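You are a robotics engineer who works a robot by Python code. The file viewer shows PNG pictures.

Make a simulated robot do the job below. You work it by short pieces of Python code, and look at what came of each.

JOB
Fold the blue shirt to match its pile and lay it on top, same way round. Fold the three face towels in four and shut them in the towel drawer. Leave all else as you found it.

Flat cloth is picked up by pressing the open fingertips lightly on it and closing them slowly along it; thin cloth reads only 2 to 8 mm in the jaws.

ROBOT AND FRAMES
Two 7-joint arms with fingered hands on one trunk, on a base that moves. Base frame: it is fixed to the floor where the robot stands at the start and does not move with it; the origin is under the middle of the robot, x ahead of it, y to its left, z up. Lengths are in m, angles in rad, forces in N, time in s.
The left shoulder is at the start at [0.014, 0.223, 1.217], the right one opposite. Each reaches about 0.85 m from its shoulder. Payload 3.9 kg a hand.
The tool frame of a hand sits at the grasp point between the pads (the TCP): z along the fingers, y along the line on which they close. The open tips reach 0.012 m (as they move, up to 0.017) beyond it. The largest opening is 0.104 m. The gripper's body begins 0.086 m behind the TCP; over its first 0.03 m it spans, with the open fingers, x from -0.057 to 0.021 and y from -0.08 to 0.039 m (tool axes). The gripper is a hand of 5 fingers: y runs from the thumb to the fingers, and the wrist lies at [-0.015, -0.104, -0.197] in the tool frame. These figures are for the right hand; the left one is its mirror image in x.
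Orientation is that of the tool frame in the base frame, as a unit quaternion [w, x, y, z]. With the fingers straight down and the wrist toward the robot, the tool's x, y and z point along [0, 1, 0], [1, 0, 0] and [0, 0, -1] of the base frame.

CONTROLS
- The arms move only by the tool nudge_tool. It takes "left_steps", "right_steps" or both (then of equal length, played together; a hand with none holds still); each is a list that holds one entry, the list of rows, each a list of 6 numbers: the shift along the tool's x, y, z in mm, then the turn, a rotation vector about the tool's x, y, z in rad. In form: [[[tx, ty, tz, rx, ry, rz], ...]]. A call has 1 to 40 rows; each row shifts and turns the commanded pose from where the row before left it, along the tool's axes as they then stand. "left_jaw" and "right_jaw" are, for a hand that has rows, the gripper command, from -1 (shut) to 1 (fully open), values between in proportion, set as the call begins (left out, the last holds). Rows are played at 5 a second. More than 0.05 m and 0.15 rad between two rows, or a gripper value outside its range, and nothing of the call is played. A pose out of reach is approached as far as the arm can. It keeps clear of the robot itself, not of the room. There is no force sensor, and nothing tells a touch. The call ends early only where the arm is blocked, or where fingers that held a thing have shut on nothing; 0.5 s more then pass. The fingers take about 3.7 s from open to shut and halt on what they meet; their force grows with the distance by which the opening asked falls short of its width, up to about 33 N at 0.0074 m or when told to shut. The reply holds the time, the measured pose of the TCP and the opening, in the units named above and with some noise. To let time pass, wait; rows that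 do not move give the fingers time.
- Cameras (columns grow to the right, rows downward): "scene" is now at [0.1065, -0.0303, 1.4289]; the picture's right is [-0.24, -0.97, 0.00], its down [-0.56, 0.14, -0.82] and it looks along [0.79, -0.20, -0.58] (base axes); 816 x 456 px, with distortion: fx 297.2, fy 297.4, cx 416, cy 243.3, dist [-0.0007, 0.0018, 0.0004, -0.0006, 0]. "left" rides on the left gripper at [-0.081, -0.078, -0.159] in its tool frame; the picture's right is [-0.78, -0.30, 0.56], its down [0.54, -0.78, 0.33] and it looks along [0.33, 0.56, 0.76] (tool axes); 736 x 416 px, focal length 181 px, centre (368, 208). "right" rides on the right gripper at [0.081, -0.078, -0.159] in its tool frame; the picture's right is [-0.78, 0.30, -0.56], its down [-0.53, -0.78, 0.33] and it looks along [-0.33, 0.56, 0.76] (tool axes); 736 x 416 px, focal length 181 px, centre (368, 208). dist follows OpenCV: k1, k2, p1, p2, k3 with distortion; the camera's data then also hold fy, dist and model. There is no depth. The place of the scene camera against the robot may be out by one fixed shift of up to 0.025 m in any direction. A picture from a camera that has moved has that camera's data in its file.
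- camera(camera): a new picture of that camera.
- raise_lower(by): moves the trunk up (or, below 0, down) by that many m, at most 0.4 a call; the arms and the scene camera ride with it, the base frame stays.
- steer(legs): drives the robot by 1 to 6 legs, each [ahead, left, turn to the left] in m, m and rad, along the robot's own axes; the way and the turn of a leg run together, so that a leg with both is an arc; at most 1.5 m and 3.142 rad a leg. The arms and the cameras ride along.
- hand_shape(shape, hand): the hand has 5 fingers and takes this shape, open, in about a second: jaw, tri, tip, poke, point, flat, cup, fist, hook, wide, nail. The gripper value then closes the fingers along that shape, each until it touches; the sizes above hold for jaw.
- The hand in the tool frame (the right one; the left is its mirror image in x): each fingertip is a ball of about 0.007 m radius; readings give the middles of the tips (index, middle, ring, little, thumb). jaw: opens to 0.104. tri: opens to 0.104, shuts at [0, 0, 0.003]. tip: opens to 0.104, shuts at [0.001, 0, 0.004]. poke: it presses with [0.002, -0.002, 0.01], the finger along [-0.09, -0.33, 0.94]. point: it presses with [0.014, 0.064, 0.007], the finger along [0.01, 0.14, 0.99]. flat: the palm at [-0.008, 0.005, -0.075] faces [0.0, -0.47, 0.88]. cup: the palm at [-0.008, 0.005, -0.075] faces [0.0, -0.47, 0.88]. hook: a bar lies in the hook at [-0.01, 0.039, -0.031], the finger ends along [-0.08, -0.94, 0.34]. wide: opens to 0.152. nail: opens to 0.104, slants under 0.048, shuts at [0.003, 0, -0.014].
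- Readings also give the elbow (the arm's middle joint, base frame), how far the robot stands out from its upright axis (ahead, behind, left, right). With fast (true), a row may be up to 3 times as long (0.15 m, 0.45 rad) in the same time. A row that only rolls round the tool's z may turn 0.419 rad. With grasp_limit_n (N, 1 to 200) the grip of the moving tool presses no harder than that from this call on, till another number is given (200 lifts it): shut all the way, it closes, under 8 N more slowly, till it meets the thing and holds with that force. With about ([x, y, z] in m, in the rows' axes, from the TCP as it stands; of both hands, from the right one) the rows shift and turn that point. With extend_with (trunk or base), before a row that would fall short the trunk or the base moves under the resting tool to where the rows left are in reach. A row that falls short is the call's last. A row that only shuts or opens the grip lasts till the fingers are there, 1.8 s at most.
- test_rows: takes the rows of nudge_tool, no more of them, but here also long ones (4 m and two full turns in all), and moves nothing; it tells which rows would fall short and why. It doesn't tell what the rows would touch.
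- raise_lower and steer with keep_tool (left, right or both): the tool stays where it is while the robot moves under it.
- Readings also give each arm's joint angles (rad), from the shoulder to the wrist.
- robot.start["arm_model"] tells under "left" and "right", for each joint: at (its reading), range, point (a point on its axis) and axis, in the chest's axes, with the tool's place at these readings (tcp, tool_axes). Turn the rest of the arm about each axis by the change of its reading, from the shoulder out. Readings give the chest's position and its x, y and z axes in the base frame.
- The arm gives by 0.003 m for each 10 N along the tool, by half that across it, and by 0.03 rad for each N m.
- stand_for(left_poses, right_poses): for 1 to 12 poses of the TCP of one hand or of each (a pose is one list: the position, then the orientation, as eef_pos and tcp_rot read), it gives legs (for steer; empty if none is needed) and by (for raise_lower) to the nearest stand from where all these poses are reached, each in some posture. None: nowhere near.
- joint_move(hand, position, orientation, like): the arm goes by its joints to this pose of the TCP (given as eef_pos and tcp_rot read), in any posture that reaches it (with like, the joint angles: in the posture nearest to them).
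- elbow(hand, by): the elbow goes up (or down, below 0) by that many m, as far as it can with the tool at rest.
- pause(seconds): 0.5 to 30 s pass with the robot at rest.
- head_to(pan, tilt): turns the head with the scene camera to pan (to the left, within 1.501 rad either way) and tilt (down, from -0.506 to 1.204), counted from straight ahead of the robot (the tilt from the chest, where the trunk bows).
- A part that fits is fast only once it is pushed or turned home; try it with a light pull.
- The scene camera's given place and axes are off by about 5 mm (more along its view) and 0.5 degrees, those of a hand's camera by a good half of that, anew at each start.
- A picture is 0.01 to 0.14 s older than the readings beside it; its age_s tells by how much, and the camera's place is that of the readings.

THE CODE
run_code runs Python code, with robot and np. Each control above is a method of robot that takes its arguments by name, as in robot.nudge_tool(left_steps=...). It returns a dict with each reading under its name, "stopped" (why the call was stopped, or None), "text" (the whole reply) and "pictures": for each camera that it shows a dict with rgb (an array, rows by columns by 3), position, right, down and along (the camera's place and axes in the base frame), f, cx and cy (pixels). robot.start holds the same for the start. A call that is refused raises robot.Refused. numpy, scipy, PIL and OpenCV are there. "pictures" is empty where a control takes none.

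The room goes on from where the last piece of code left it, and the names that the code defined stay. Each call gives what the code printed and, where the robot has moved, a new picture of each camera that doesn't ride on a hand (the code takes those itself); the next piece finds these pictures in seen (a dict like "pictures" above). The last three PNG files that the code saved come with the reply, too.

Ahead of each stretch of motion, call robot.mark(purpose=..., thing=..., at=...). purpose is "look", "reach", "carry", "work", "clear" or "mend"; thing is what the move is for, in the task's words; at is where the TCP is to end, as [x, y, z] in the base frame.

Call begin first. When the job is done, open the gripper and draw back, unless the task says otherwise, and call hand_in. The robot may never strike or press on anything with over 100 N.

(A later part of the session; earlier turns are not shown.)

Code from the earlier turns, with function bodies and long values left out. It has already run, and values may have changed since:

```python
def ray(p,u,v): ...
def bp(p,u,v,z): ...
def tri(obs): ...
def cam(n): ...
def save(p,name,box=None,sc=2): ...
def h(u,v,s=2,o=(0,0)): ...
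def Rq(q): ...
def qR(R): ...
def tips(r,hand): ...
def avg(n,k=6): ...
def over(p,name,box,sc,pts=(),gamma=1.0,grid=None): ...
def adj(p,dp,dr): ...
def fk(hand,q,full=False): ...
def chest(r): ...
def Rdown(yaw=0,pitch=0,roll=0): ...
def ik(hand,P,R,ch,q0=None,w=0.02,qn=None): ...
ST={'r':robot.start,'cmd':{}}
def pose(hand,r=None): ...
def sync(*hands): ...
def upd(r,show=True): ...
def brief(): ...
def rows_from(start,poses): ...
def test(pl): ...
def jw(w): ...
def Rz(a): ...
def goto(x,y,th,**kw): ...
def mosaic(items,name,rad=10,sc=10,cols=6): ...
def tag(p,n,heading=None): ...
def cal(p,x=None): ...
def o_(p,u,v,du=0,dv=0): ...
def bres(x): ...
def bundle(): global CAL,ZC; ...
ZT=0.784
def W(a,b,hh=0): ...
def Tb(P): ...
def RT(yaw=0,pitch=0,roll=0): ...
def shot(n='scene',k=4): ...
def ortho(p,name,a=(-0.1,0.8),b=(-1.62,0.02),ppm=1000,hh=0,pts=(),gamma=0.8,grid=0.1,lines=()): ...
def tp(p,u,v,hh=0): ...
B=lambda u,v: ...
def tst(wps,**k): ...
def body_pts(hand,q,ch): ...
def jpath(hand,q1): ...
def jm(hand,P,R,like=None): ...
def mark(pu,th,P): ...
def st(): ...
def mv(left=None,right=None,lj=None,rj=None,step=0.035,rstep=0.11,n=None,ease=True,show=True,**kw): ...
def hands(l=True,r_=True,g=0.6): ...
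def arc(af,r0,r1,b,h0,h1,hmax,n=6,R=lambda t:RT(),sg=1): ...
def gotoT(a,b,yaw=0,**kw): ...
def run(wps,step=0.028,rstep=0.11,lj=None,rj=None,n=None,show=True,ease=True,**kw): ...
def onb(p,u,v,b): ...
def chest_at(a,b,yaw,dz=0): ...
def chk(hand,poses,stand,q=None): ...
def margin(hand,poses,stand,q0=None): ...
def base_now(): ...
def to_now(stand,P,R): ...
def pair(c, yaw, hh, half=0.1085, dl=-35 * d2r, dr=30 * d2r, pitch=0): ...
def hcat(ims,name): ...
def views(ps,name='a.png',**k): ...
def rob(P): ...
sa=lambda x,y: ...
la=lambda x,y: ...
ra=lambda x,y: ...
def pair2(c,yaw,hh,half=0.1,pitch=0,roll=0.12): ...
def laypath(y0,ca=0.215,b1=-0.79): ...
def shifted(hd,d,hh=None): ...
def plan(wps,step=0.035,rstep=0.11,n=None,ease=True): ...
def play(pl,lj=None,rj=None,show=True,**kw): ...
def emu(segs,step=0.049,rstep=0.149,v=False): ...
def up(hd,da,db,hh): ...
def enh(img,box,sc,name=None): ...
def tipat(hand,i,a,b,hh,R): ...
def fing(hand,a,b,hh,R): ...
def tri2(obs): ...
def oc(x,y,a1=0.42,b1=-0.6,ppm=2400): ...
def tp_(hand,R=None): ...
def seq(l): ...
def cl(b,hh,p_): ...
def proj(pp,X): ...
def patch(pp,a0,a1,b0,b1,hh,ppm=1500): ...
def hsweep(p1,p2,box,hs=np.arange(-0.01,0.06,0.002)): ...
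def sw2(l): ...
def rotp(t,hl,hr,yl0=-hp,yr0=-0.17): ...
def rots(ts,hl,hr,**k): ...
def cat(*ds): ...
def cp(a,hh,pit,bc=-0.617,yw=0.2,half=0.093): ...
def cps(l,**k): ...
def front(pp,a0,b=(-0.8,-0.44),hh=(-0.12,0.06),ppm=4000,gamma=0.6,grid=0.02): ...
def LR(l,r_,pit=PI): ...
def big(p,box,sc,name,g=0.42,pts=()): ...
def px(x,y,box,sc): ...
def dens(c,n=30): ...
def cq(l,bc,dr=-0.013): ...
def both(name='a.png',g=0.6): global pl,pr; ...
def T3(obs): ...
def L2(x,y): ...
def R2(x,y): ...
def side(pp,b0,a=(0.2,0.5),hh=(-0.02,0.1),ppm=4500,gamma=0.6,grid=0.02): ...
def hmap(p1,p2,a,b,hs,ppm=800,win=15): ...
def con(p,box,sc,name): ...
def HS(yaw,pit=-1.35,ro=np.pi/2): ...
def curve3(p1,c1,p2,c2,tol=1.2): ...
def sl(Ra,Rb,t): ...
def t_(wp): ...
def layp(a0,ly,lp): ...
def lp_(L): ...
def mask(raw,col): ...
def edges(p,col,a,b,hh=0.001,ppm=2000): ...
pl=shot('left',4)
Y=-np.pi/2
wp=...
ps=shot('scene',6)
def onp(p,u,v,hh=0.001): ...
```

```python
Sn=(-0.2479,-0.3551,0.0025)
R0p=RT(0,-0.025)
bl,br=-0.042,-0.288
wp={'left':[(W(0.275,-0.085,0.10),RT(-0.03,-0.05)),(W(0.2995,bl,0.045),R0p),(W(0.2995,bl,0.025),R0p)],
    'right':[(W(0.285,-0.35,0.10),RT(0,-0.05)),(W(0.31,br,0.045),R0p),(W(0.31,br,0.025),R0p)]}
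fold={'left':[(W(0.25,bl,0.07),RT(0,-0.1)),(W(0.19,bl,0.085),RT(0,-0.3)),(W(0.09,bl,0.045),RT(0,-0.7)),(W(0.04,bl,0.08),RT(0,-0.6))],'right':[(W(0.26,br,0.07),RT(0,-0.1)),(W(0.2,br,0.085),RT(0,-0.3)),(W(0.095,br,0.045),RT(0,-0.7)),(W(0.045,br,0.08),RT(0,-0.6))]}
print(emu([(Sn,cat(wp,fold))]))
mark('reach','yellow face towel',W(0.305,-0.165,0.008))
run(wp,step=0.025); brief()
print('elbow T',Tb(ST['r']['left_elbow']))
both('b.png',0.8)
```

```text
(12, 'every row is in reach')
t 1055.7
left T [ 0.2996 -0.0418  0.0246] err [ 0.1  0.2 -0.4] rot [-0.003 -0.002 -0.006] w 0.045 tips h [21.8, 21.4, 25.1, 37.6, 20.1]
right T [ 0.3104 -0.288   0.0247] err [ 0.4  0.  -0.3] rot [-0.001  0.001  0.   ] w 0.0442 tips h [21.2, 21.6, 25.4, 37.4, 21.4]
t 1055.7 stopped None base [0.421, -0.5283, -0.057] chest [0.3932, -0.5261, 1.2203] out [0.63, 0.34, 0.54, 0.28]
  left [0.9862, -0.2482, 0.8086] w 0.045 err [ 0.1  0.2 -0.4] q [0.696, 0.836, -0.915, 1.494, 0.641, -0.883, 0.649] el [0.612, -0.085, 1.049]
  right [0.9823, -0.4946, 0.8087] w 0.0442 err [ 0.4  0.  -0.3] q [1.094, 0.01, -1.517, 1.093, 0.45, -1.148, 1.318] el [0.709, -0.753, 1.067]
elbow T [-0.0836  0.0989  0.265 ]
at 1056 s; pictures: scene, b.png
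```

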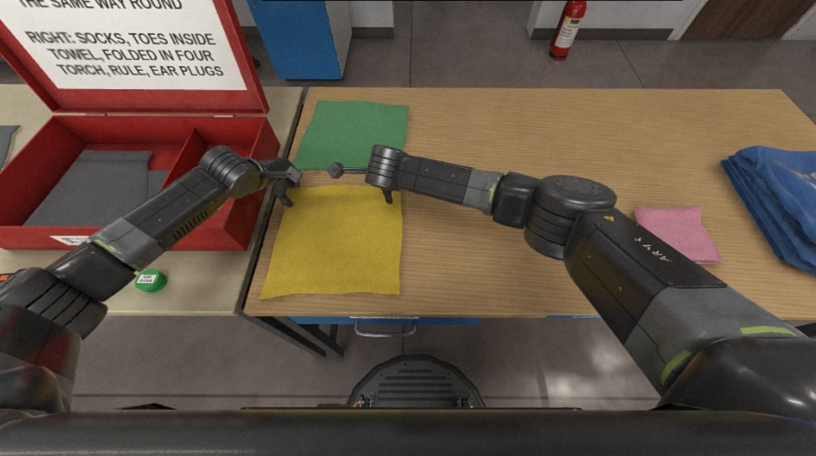

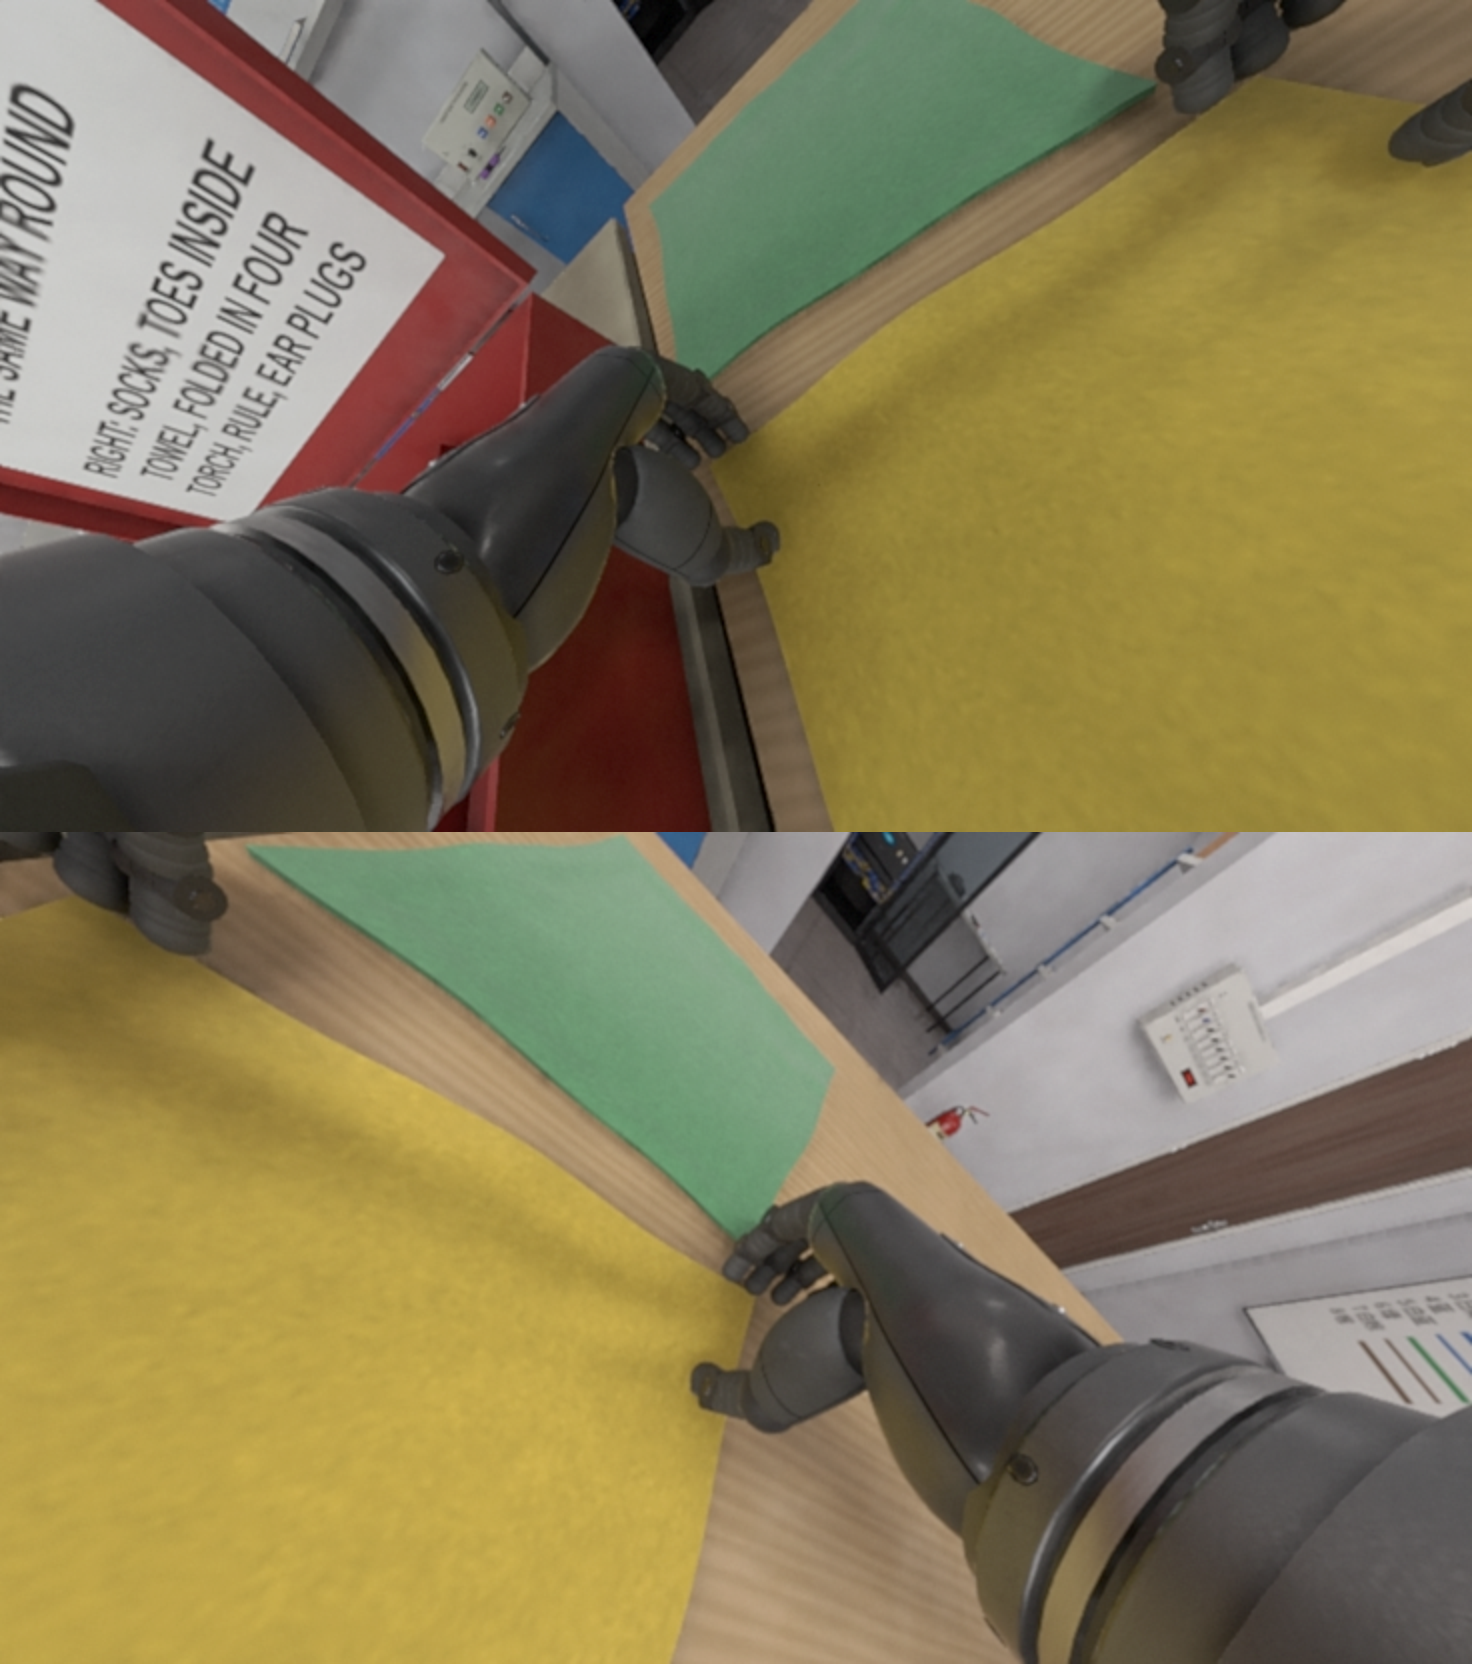

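```python
mv(left=[(W(0.300,bl,0.0075),R0p)],right=[(W(0.3105,br,0.0075),R0p)],n=3)
mv(left=[(W(0.280,bl,0.0075),R0p)],right=[(W(0.2905,br,0.0075),R0p)],n=10,ease=False,lj=0,rj=0)
mark('work','yellow face towel',W(0.09,-0.165,0.045))
run({'left':[(W(0.272,bl,0.04),RT(0,-0.04)),(W(0.25,bl,0.066),RT(0,-0.1))],'right':[(W(0.282,br,0.04),RT(0,-0.04)),(W(0.26,br,0.066),RT(0,-0.1))]},step=0.014)
hands(); ps=shot('scene',3); edges(ps,'yellow',(0.0,0.37),(-0.4,0.005))
```

```text
t 1056.8
left T [ 0.3003 -0.0415  0.0106] err [0.3 0.5 3.1] rot [-0.004 -0.002 -0.003] w 0.0452 tips h [7.8, 7.4, 11.1, 23.6, 6.1]
right T [ 0.3102 -0.2872  0.0108] err [-0.3  0.8  3.3] rot [-0.002 -0.     0.   ] w 0.0447 tips h [7.4, 7.8, 11.5, 23.6, 7.4]
t 1059.2
left T [ 0.2809 -0.0429  0.0107] err [ 0.9 -0.9  3.2] rot [-0.005 -0.006 -0.004] w 0.0 tips h [6.5, 8.0, 10.6, 23.2, 6.9]
right T [ 0.2906 -0.2857  0.0112] err [0.1 2.3 3.7] rot [-0.001 -0.005  0.   ] w 0.0 tips h [6.5, 6.4, 11.6, 24.0, 7.7]
t 1061.1
left T [ 0.2505 -0.0424  0.065 ] err [ 0.5 -0.4 -1. ] rot [-0.003  0.001 -0.003] w 0.0 tips h [60.8, 62.6, 65.0, 77.6, 60.5]
right T [ 0.2602 -0.2876  0.0651] err [ 0.2  0.4 -0.9] rot [-0.001  0.002 -0.   ] w 0.0 tips h [60.8, 60.9, 65.4, 78.0, 61.2]
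 b -0.01 near 0.2715 far 0.275
 b -0.084 near 0.046 far 0.302
 b -0.1585 near 0.0485 far 0.308
 b -0.233 near 0.051 far 0.2735
 b -0.3075 near 0.044 far 0.2675
 a 0.2935 left -0.037 right -0.213
 a 0.2125 left -0.0385 right -0.3215
 a 0.1315 left -0.0215 right -0.3175
 a 0.05 left -0.0205 right -0.3195
at 1062 s; pictures: scene, h.png
```

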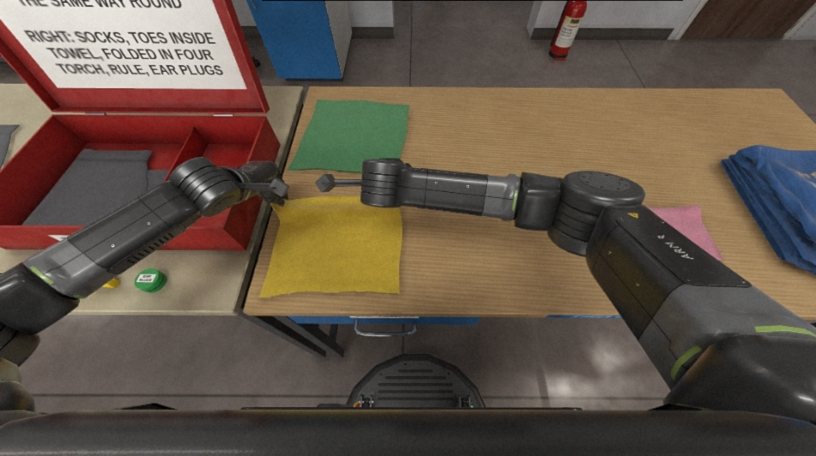

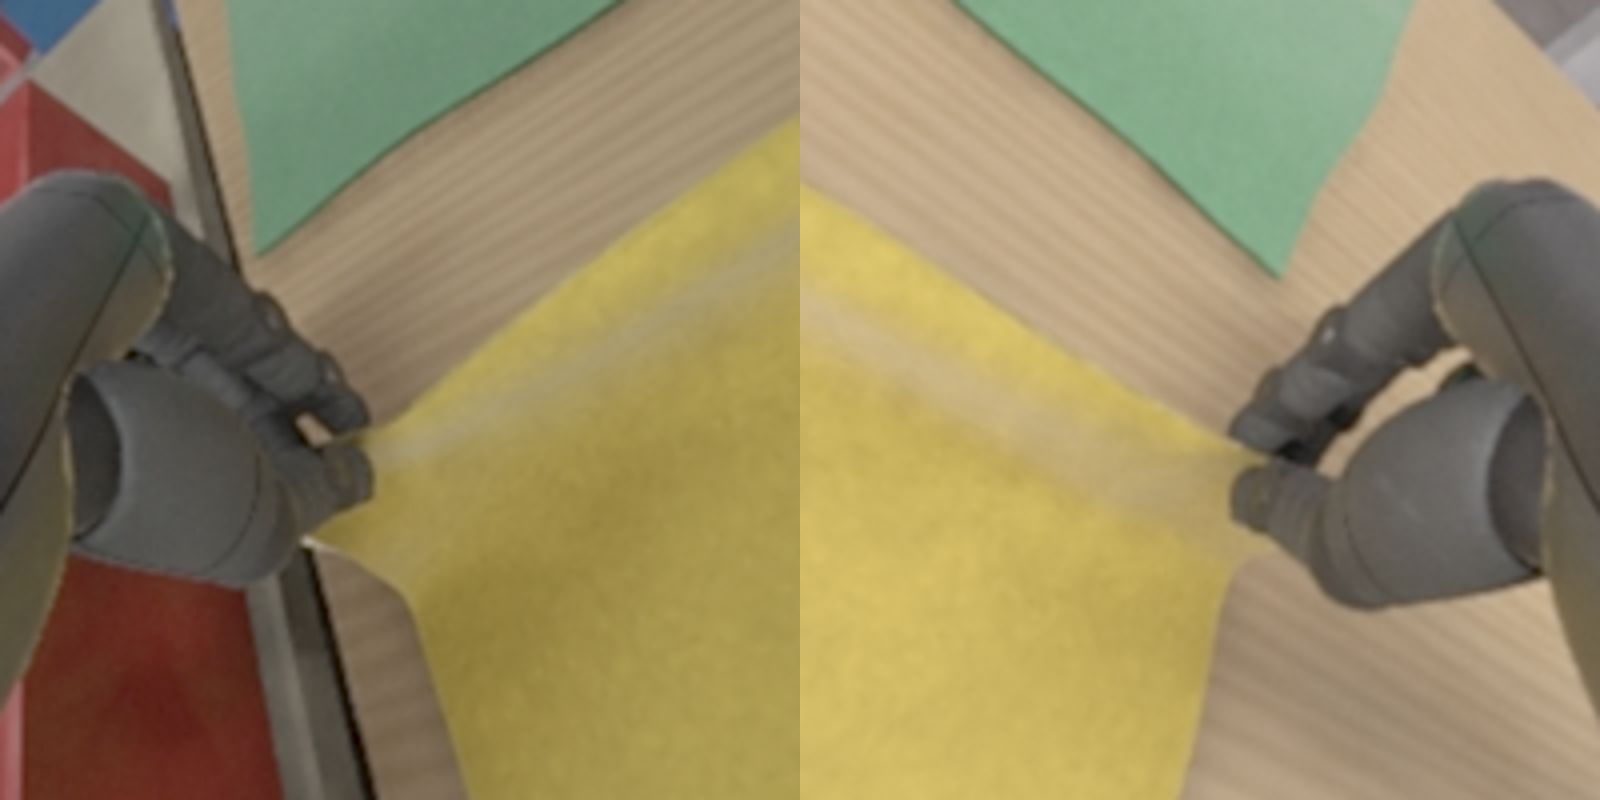

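```python
def P2(L): return {'left':[(W(a,b,hh),RT(0,p)) for a,b,hh,p in L],'right':[(W(a+0.009,b-0.246,hh),RT(0,p)) for a,b,hh,p in L]}
run(P2([(0.19,-0.046,0.086,-0.28),(0.125,-0.05,0.068,-0.55),(0.089,-0.051,0.038,-0.7)]),step=0.016)
ps=shot('scene',3); ortho(ps,'b.png',a=(-0.02,0.3),b=(-0.38,0.04),ppm=2400,hh=0.008,grid=0.02)
mark('clear','yellow face towel',W(0.05,-0.17,0.11))
run(P2([(0.077,-0.051,0.044,-0.7)]),n=4,lj=0.044,rj=0.044,ease=False,show=False)
run(P2([(0.05,-0.051,0.07,-0.62),(0.06,-0.055,0.11,-0.35)]),step=0.018)
ps=shot('scene',4); ortho(ps,'a.png',a=(-0.02,0.3),b=(-0.38,0.04),ppm=2400,hh=0.004,grid=0.02); both('c.png',0.8)
```

```text
t 1065.4
left T [ 0.0899 -0.0508  0.0379] err [ 0.9  0.2 -0.1] rot [0.001 0.002 0.003] w 0.0 tips h [37.7, 37.7, 38.2, 48.9, 29.6]
right T [ 0.0986 -0.2961  0.0375] err [ 0.6  0.9 -0.5] rot [-0.002  0.002 -0.   ] w 0.0 tips h [36.5, 36.6, 37.3, 48.9, 29.3]
t 1068.4
left T [ 0.0606 -0.0547  0.1099] err [ 0.6  0.3 -0.1] rot [0.    0.002 0.002] w 0.0437 tips h [115.9, 116.3, 120.7, 131.9, 97.3]
right T [ 0.0695 -0.301   0.1102] err [0.5 0.  0.2] rot [-0.003 -0.004  0.   ] w 0.0429 tips h [116.9, 116.3, 119.8, 133.0, 97.1]
at 1068 s; pictures: scene, b.png, a.png, c.png
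```

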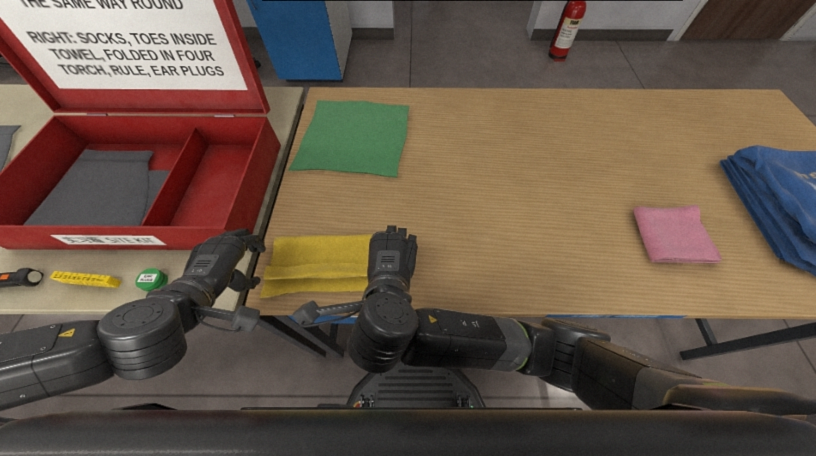

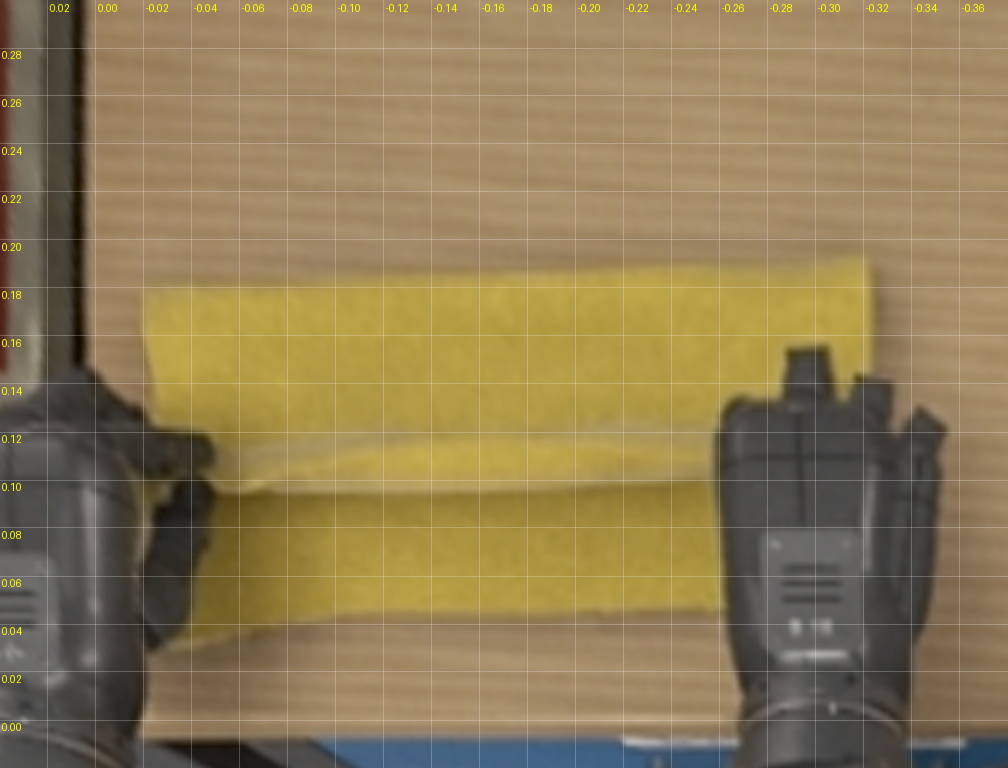

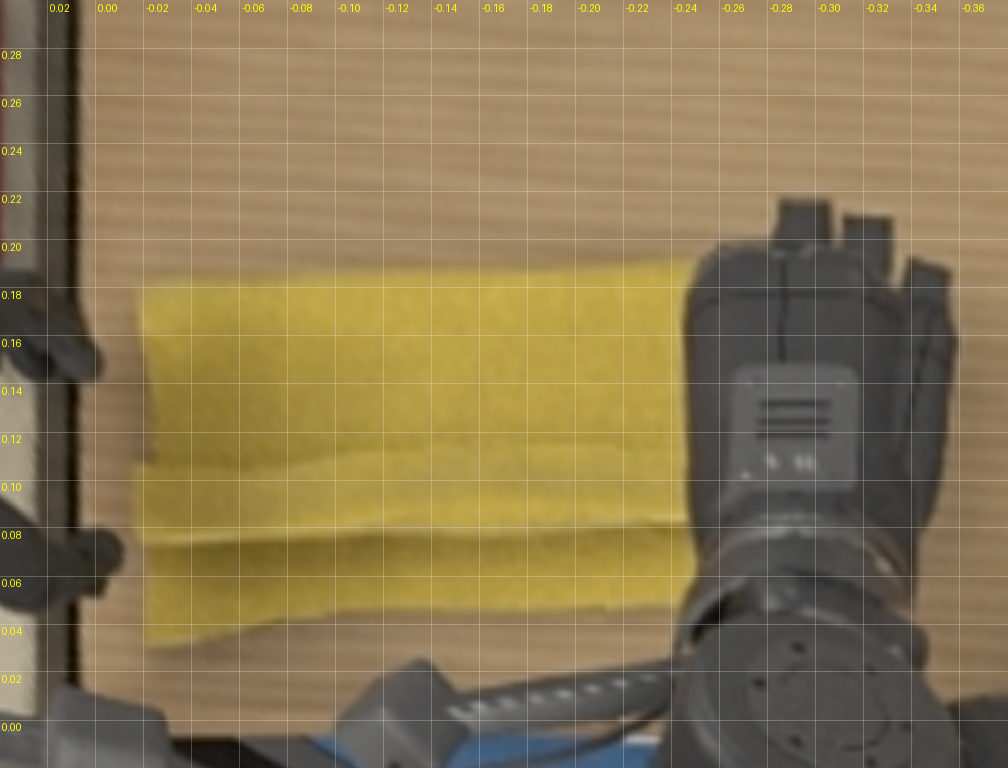

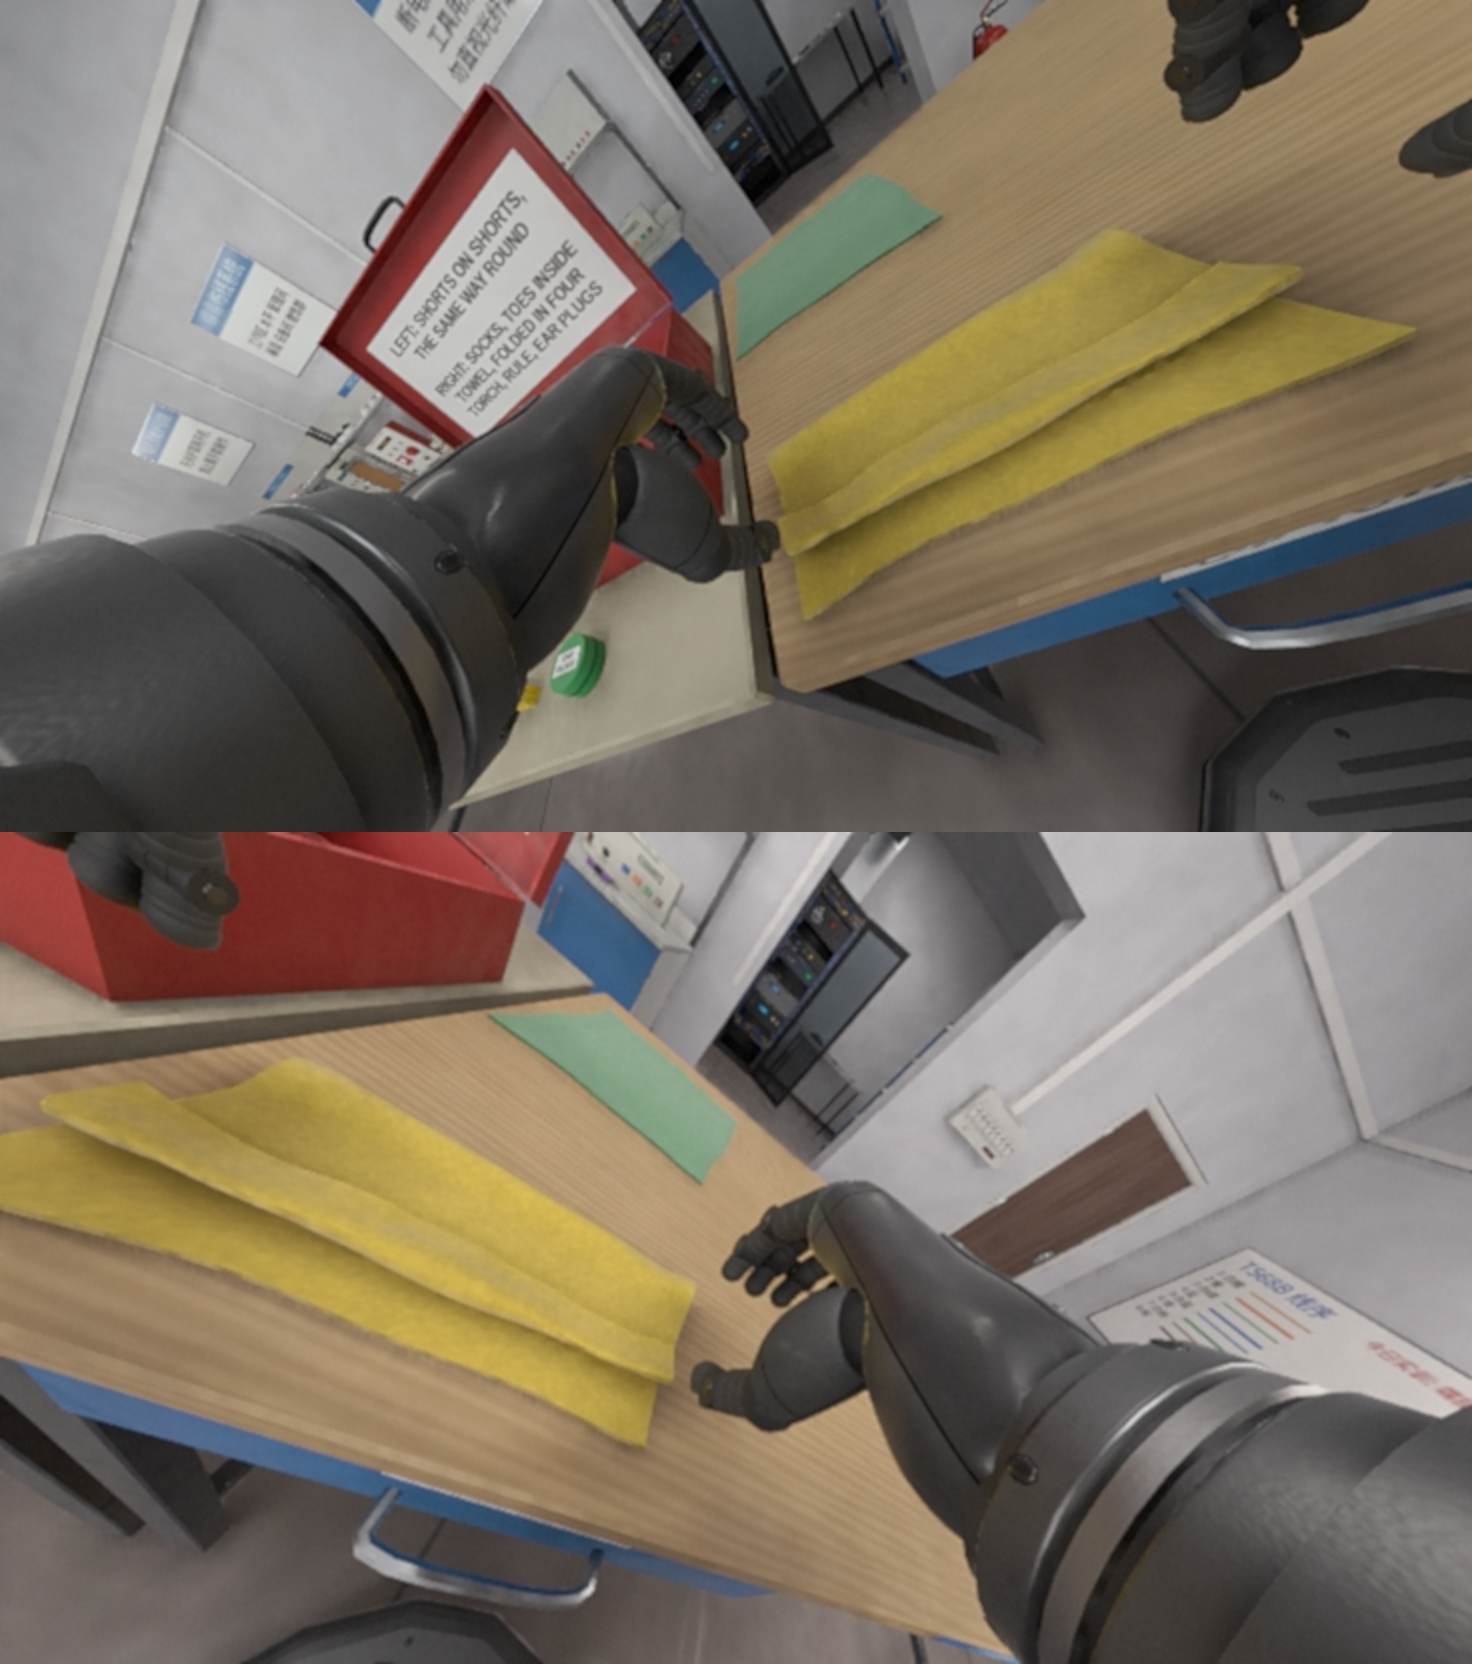

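```python
Rs=RT(0,0.28)
def stroke(hd,b,da): return [tipat(hd,1,a+da,b,hh,R) for a,hh,R in[(0.135,0.06,RT(0,0.1)),(0.135,0.024,Rs),(0.127,0.0155,Rs),(0.10,0.0155,Rs),(0.075,0.02,Rs),(0.055,0.032,Rs)]]
wp={'left':stroke('left',-0.075,0),'right':stroke('right',-0.275,0.007)}
print(t_(wp))
mark('mend','yellow face towel',wp['left'][-1][0])
run(wp,step=0.012,rstep=0.09)
ps=shot('scene',4); ortho(ps,'a.png',a=(-0.02,0.3),b=(-0.38,0.04),ppm=2400,hh=0.004,grid=0.02); both('c.png',0.8)
```

```text
(11, 'every row is in reach')
t 1073.0
left T [ 0.0289 -0.0855  0.0442] err [ 1.1  0.1 -0.7] rot [ 0.003 -0.005  0.002] w 0.0437 tips h [32.2, 32.1, 36.4, 47.1, 49.7]
right T [ 0.0357 -0.2642  0.0446] err [ 0.9  0.2 -0.3] rot [-0.004 -0.002 -0.006] w 0.0429 tips h [33.6, 32.6, 36.2, 48.1, 50.2]
at 1073 s; pictures: scene, a.png, c.png
```

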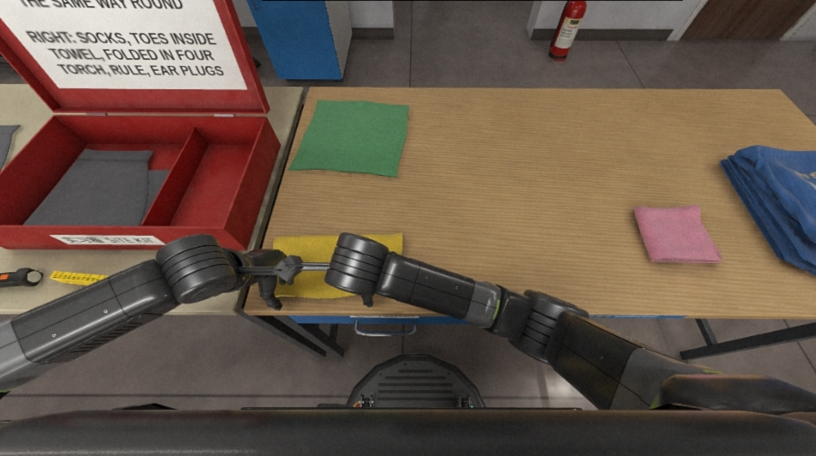

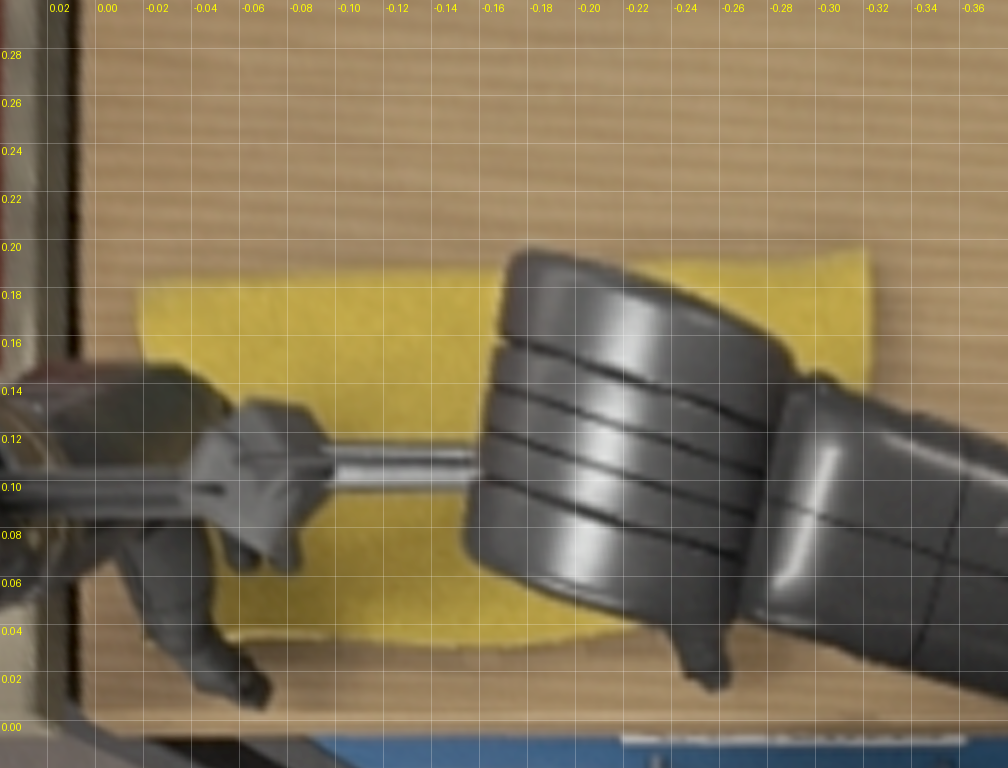

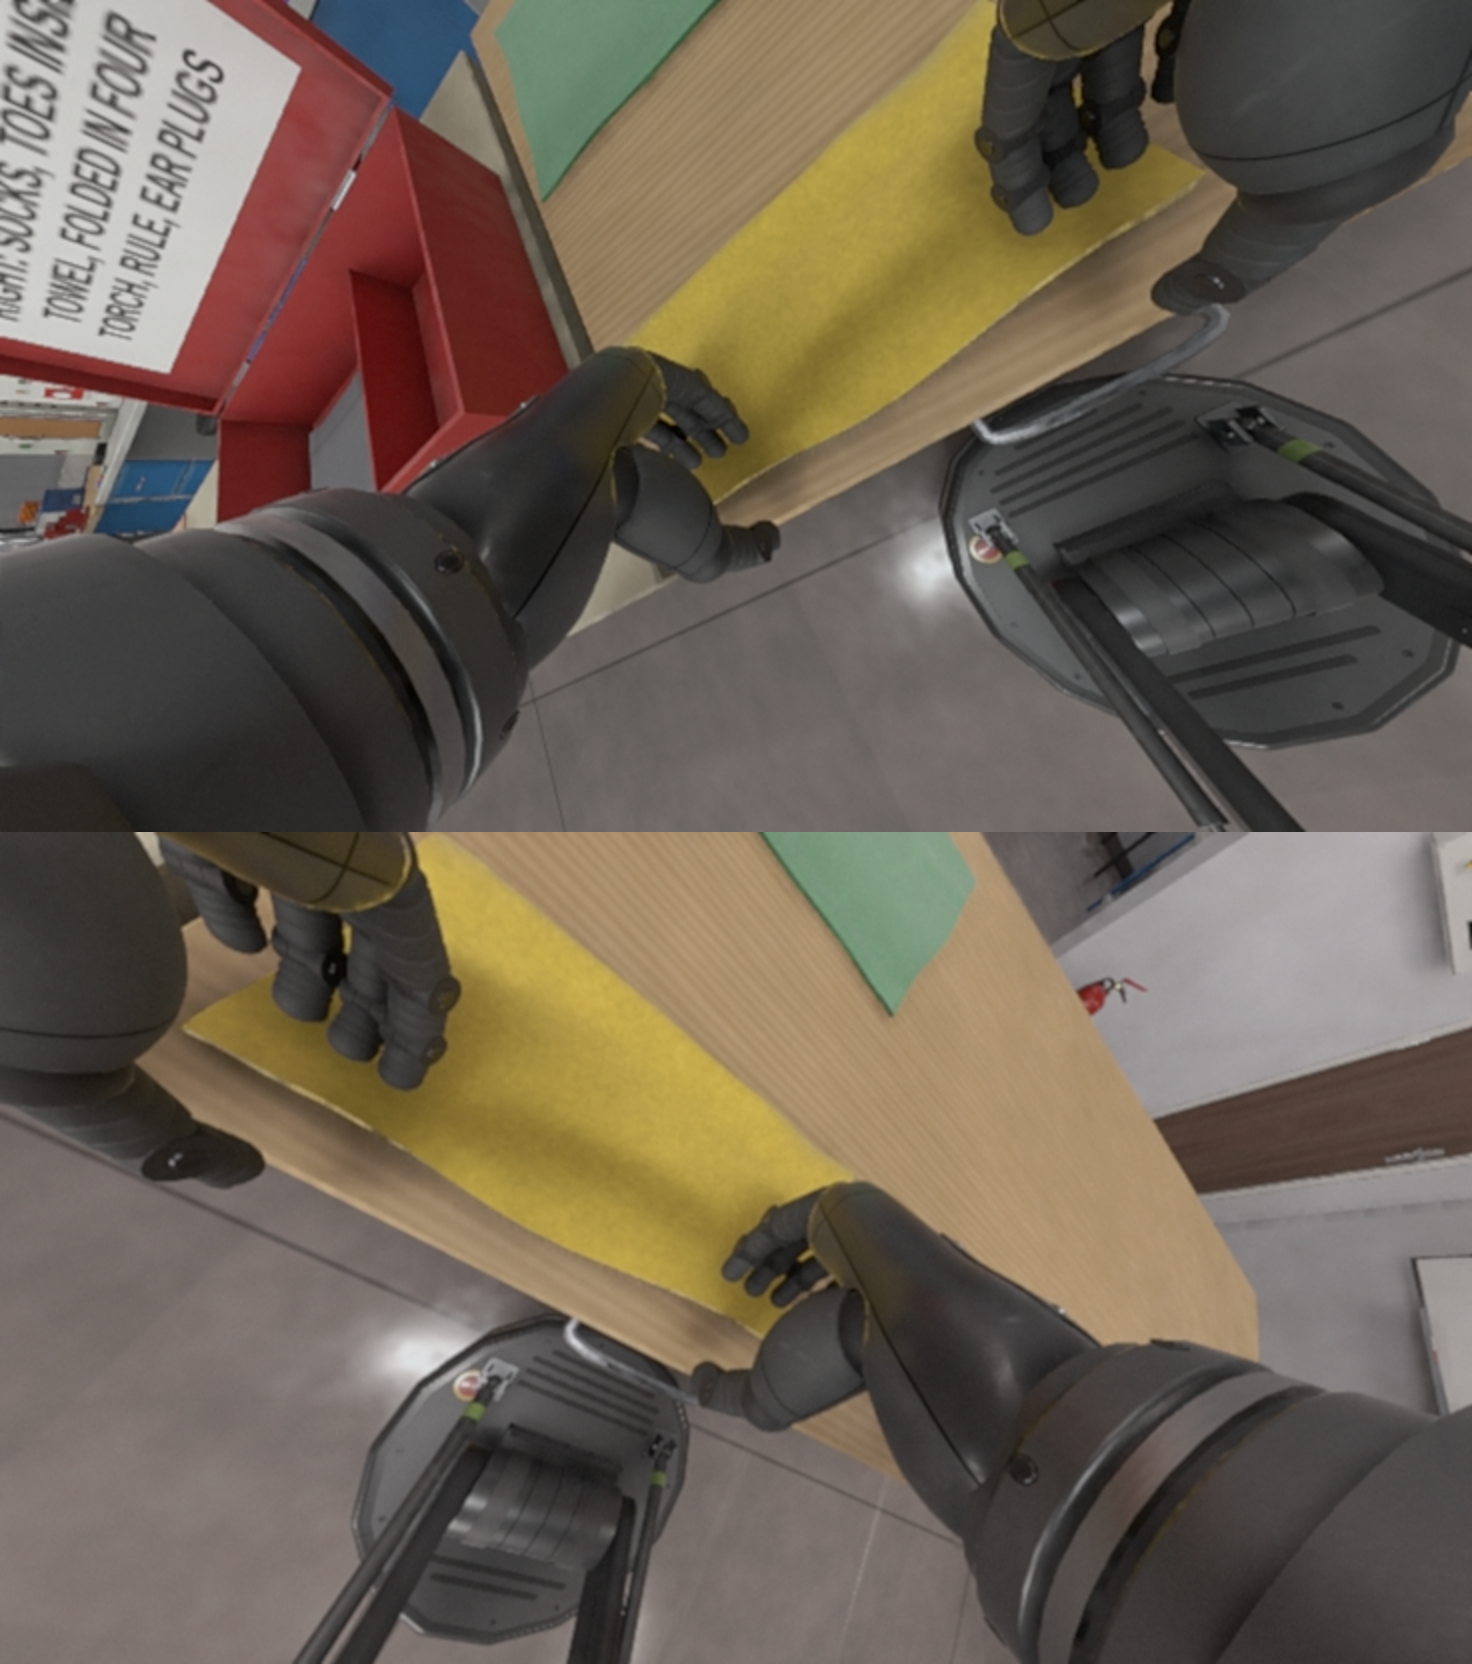

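```python
Rl=RT(Y,-0.025)
wp={'right':[(W(0.07,-0.31,0.085),RT(0,0.15)),(W(0.16,-0.42,0.12),RT(0,0.0)),(W(0.22,-0.49,0.12),RT(0,-0.05))],
    'left':[(W(0.05,-0.085,0.075),RT(-0.35,0.2)),(W(0.09,-0.072,0.065),RT(-1.05,0.06)),(W(0.108,-0.06,0.033),Rl)]}
mark('reach','yellow face towel',W(0.108,-0.059,0.0105))
run(wp); print('elbow',Tb(ST['r']['left_elbow']))
ps=shot('scene',4); edges(ps,'yellow',(0.0,0.3),(-0.4,0.0),hh=0.004)
pl=shot('left',4); ortho(pl,'a.png',a=(0.0,0.24),b=(-0.35,0.06),ppm=3500,hh=0.004,grid=0.02,pts=[Tb(x) for x in tips(ST['r'],'left')])
```

```text
t 1077.5
left T [ 0.1085 -0.0599  0.0324] err [ 0.5  0.1 -0.6] rot [-0.003 -0.005  0.002] w 0.0437 tips h [29.0, 29.2, 33.8, 45.4, 29.0]
right T [ 0.2197 -0.49    0.1194] err [-0.3 -0.  -0.6] rot [-0.001 -0.001 -0.001] w 0.0429 tips h [117.5, 116.7, 120.3, 133.6, 115.1]
elbow [-0.1568  0.1496  0.292 ]
 b -0.035 near 0.0355 far 0.138
 b -0.103 near 0.0365 far 0.185
 b -0.1715 near 0.0325 far 0.186
 b -0.24 near 0.0425 far 0.19
 b -0.3085 near 0.045 far 0.191
 a 0.1775 left -0.086 right -0.323
 a 0.134 left -0.024 right -0.321
 a 0.0905 left -0.0245 right -0.321
 a 0.0465 left -0.021 right -0.3165
at 1077 s; pictures: scene, a.png
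```

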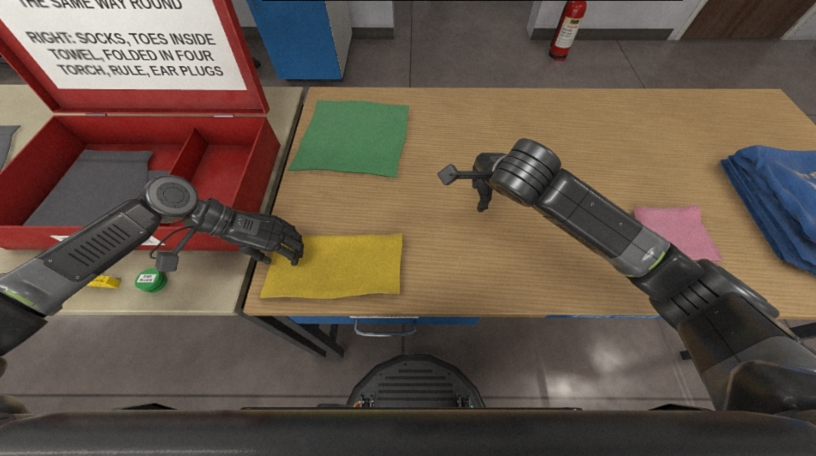

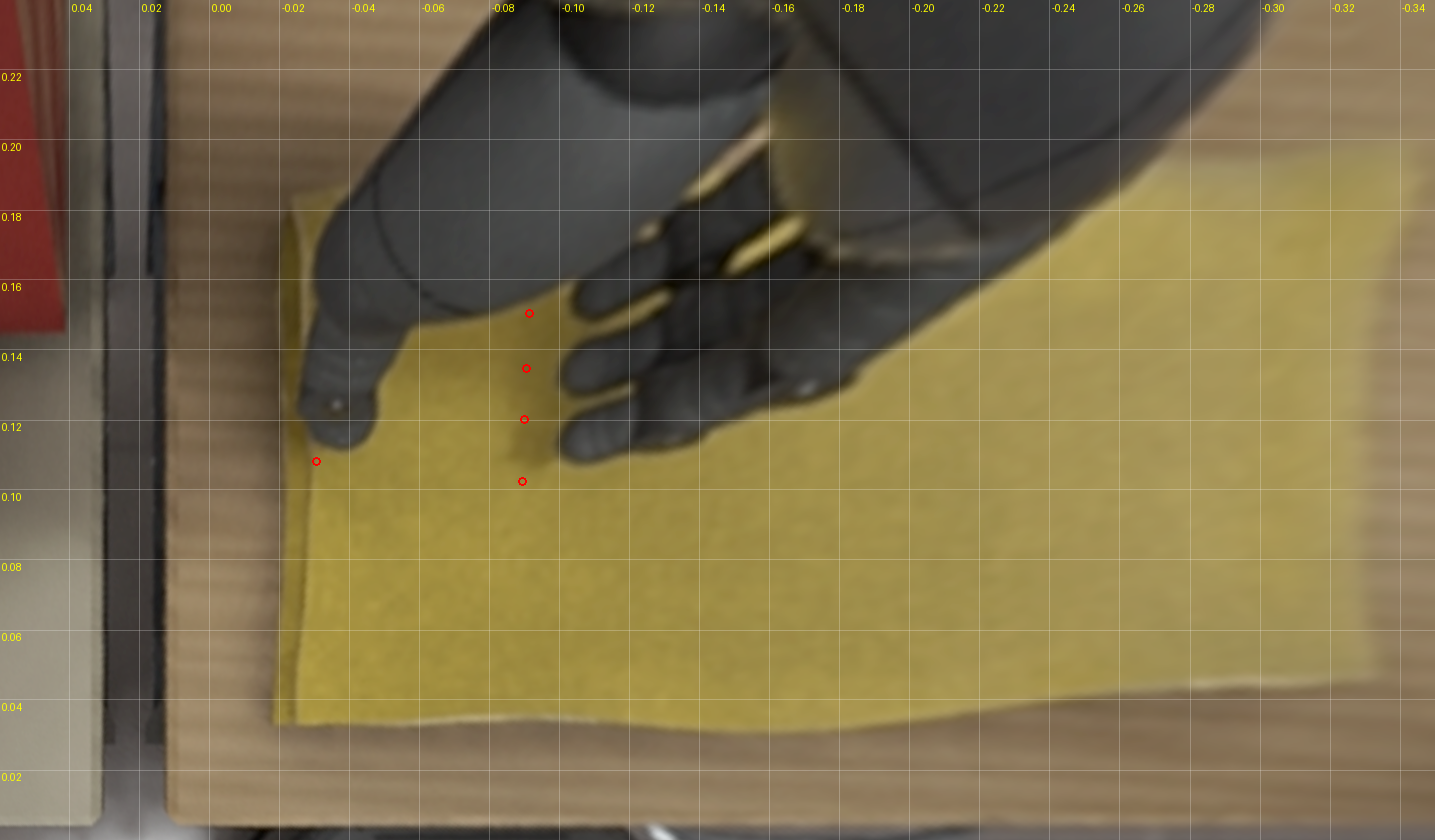

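```python
mv(left=[(W(0.108,-0.0605,0.0103),Rl)],n=3,show=False)
mv(left=[(W(0.108,-0.080,0.0103),Rl)],n=10,ease=False,lj=0)
mark('work','yellow face towel',W(0.116,-0.263,0.048))
run({'left':[(W(0.108,-0.09,0.045),RT(Y,0.0)),(W(0.109,-0.113,0.072),RT(Y,0.06))]},step=0.014)
hands(r_=False); ps=shot('scene',3); edges(ps,'yellow',(0.0,0.3),(-0.4,0.0),hh=0.004)
```

```text
t 1080.8
left T [ 0.1088 -0.0795  0.0134] err [0.8 0.5 3.1] rot [-0.001 -0.009  0.004] w 0.0 tips h [9.7, 9.6, 12.6, 25.3, 9.9]
right T [ 0.219  -0.4901  0.1196] err [-1.  -0.1 -0.4] rot [-0.001 -0.001 -0.001] w 0.0429 tips h [117.7, 116.9, 120.5, 133.8, 115.3]
t 1083.0
left T [ 0.1096 -0.1128  0.0716] err [ 0.6  0.2 -0.4] rot [ 0.    -0.     0.001] w 0.0 tips h [68.1, 68.1, 70.6, 83.0, 69.5]
right T [ 0.2197 -0.4901  0.1193] err [-0.3 -0.1 -0.7] rot [-0.001 -0.001 -0.001] w 0.0429 tips h [117.4, 116.6, 120.2, 133.5, 115.0]
 b -0.0715 near 0.0675 far 0.1305
 b -0.129 near 0.037 far 0.1895
 b -0.1865 near 0.0345 far 0.187
 b -0.244 near 0.0445 far 0.19
 b -0.302 near 0.0455 far 0.1915
 a 0.179 left -0.115 right -0.314
 a 0.135 left -0.0745 right -0.313
 a 0.091 left -0.0615 right -0.3135
 a 0.047 left -0.11 right -0.3095
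at 1083 s; pictures: scene, h.png
```

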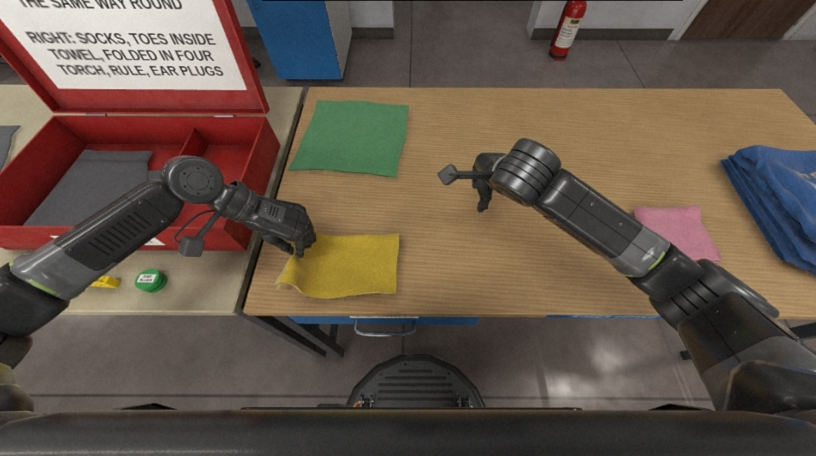

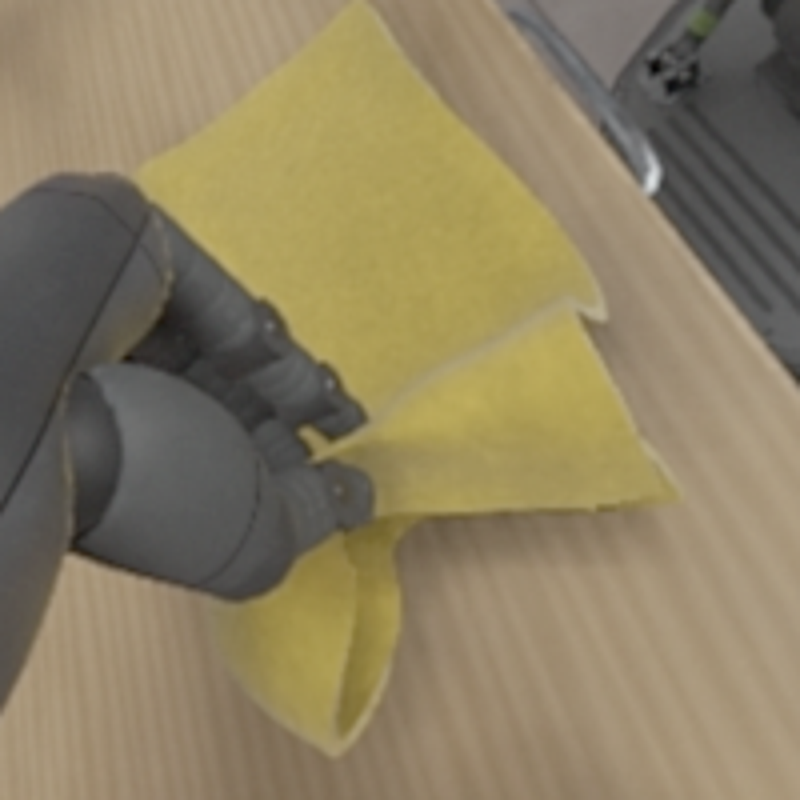

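```python
wp={'left':[(W(0.111,-0.162,0.092),RT(Y,0.32)),(W(0.114,-0.217,0.077),RT(Y,0.68)),(W(0.116,-0.254,0.05),RT(Y,0.95))]}
w2={'left':[(W(0.116,-0.305,0.075),RT(Y,0.85)),(W(0.125,-0.315,0.125),RT(Y+0.15,0.5))]}
print(t_(cat(wp,w2)))
run(wp,step=0.014,rstep=0.08)
ps=shot('scene',3); over(ps,'b.png',(270,200,470,330),6,[],0.8)
mark('clear','yellow face towel',W(0.125,-0.315,0.125))
run({'left':[(W(0.116,-0.264,0.052),RT(Y,0.95))]},n=4,lj=0.04,ease=False,show=False)
run(w2,step=0.018)
ps=shot('scene',4); over(ps,'a.png',(270,200,470,330),6,[],0.8); hands(r_=False)
```

```text
(17, 'every row is in reach')
t 1086.3
left T [ 0.1167 -0.2546  0.0501] err [ 0.7 -0.6  0.1] rot [-0.    -0.003 -0.   ] w 0.0 tips h [45.8, 45.9, 49.9, 55.8, 60.0]
right T [ 0.2201 -0.4914  0.1191] err [ 0.1 -1.4 -0.9] rot [ 0.     0.    -0.001] w 0.0429 tips h [117.2, 116.3, 119.9, 133.2, 114.8]
t 1090.5
left T [ 0.1249 -0.3139  0.1252] err [-0.1  1.1  0.2] rot [-0.002 -0.002 -0.002] w 0.04 tips h [108.3, 108.2, 111.8, 121.5, 135.4]
right T [ 0.2201 -0.4913  0.1189] err [ 0.1 -1.3 -1.1] rot [ 0.     0.    -0.001] w 0.0429 tips h [117.0, 116.1, 119.7, 133.0, 114.6]
at 1091 s; pictures: scene, b.png, a.png, h.png
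```

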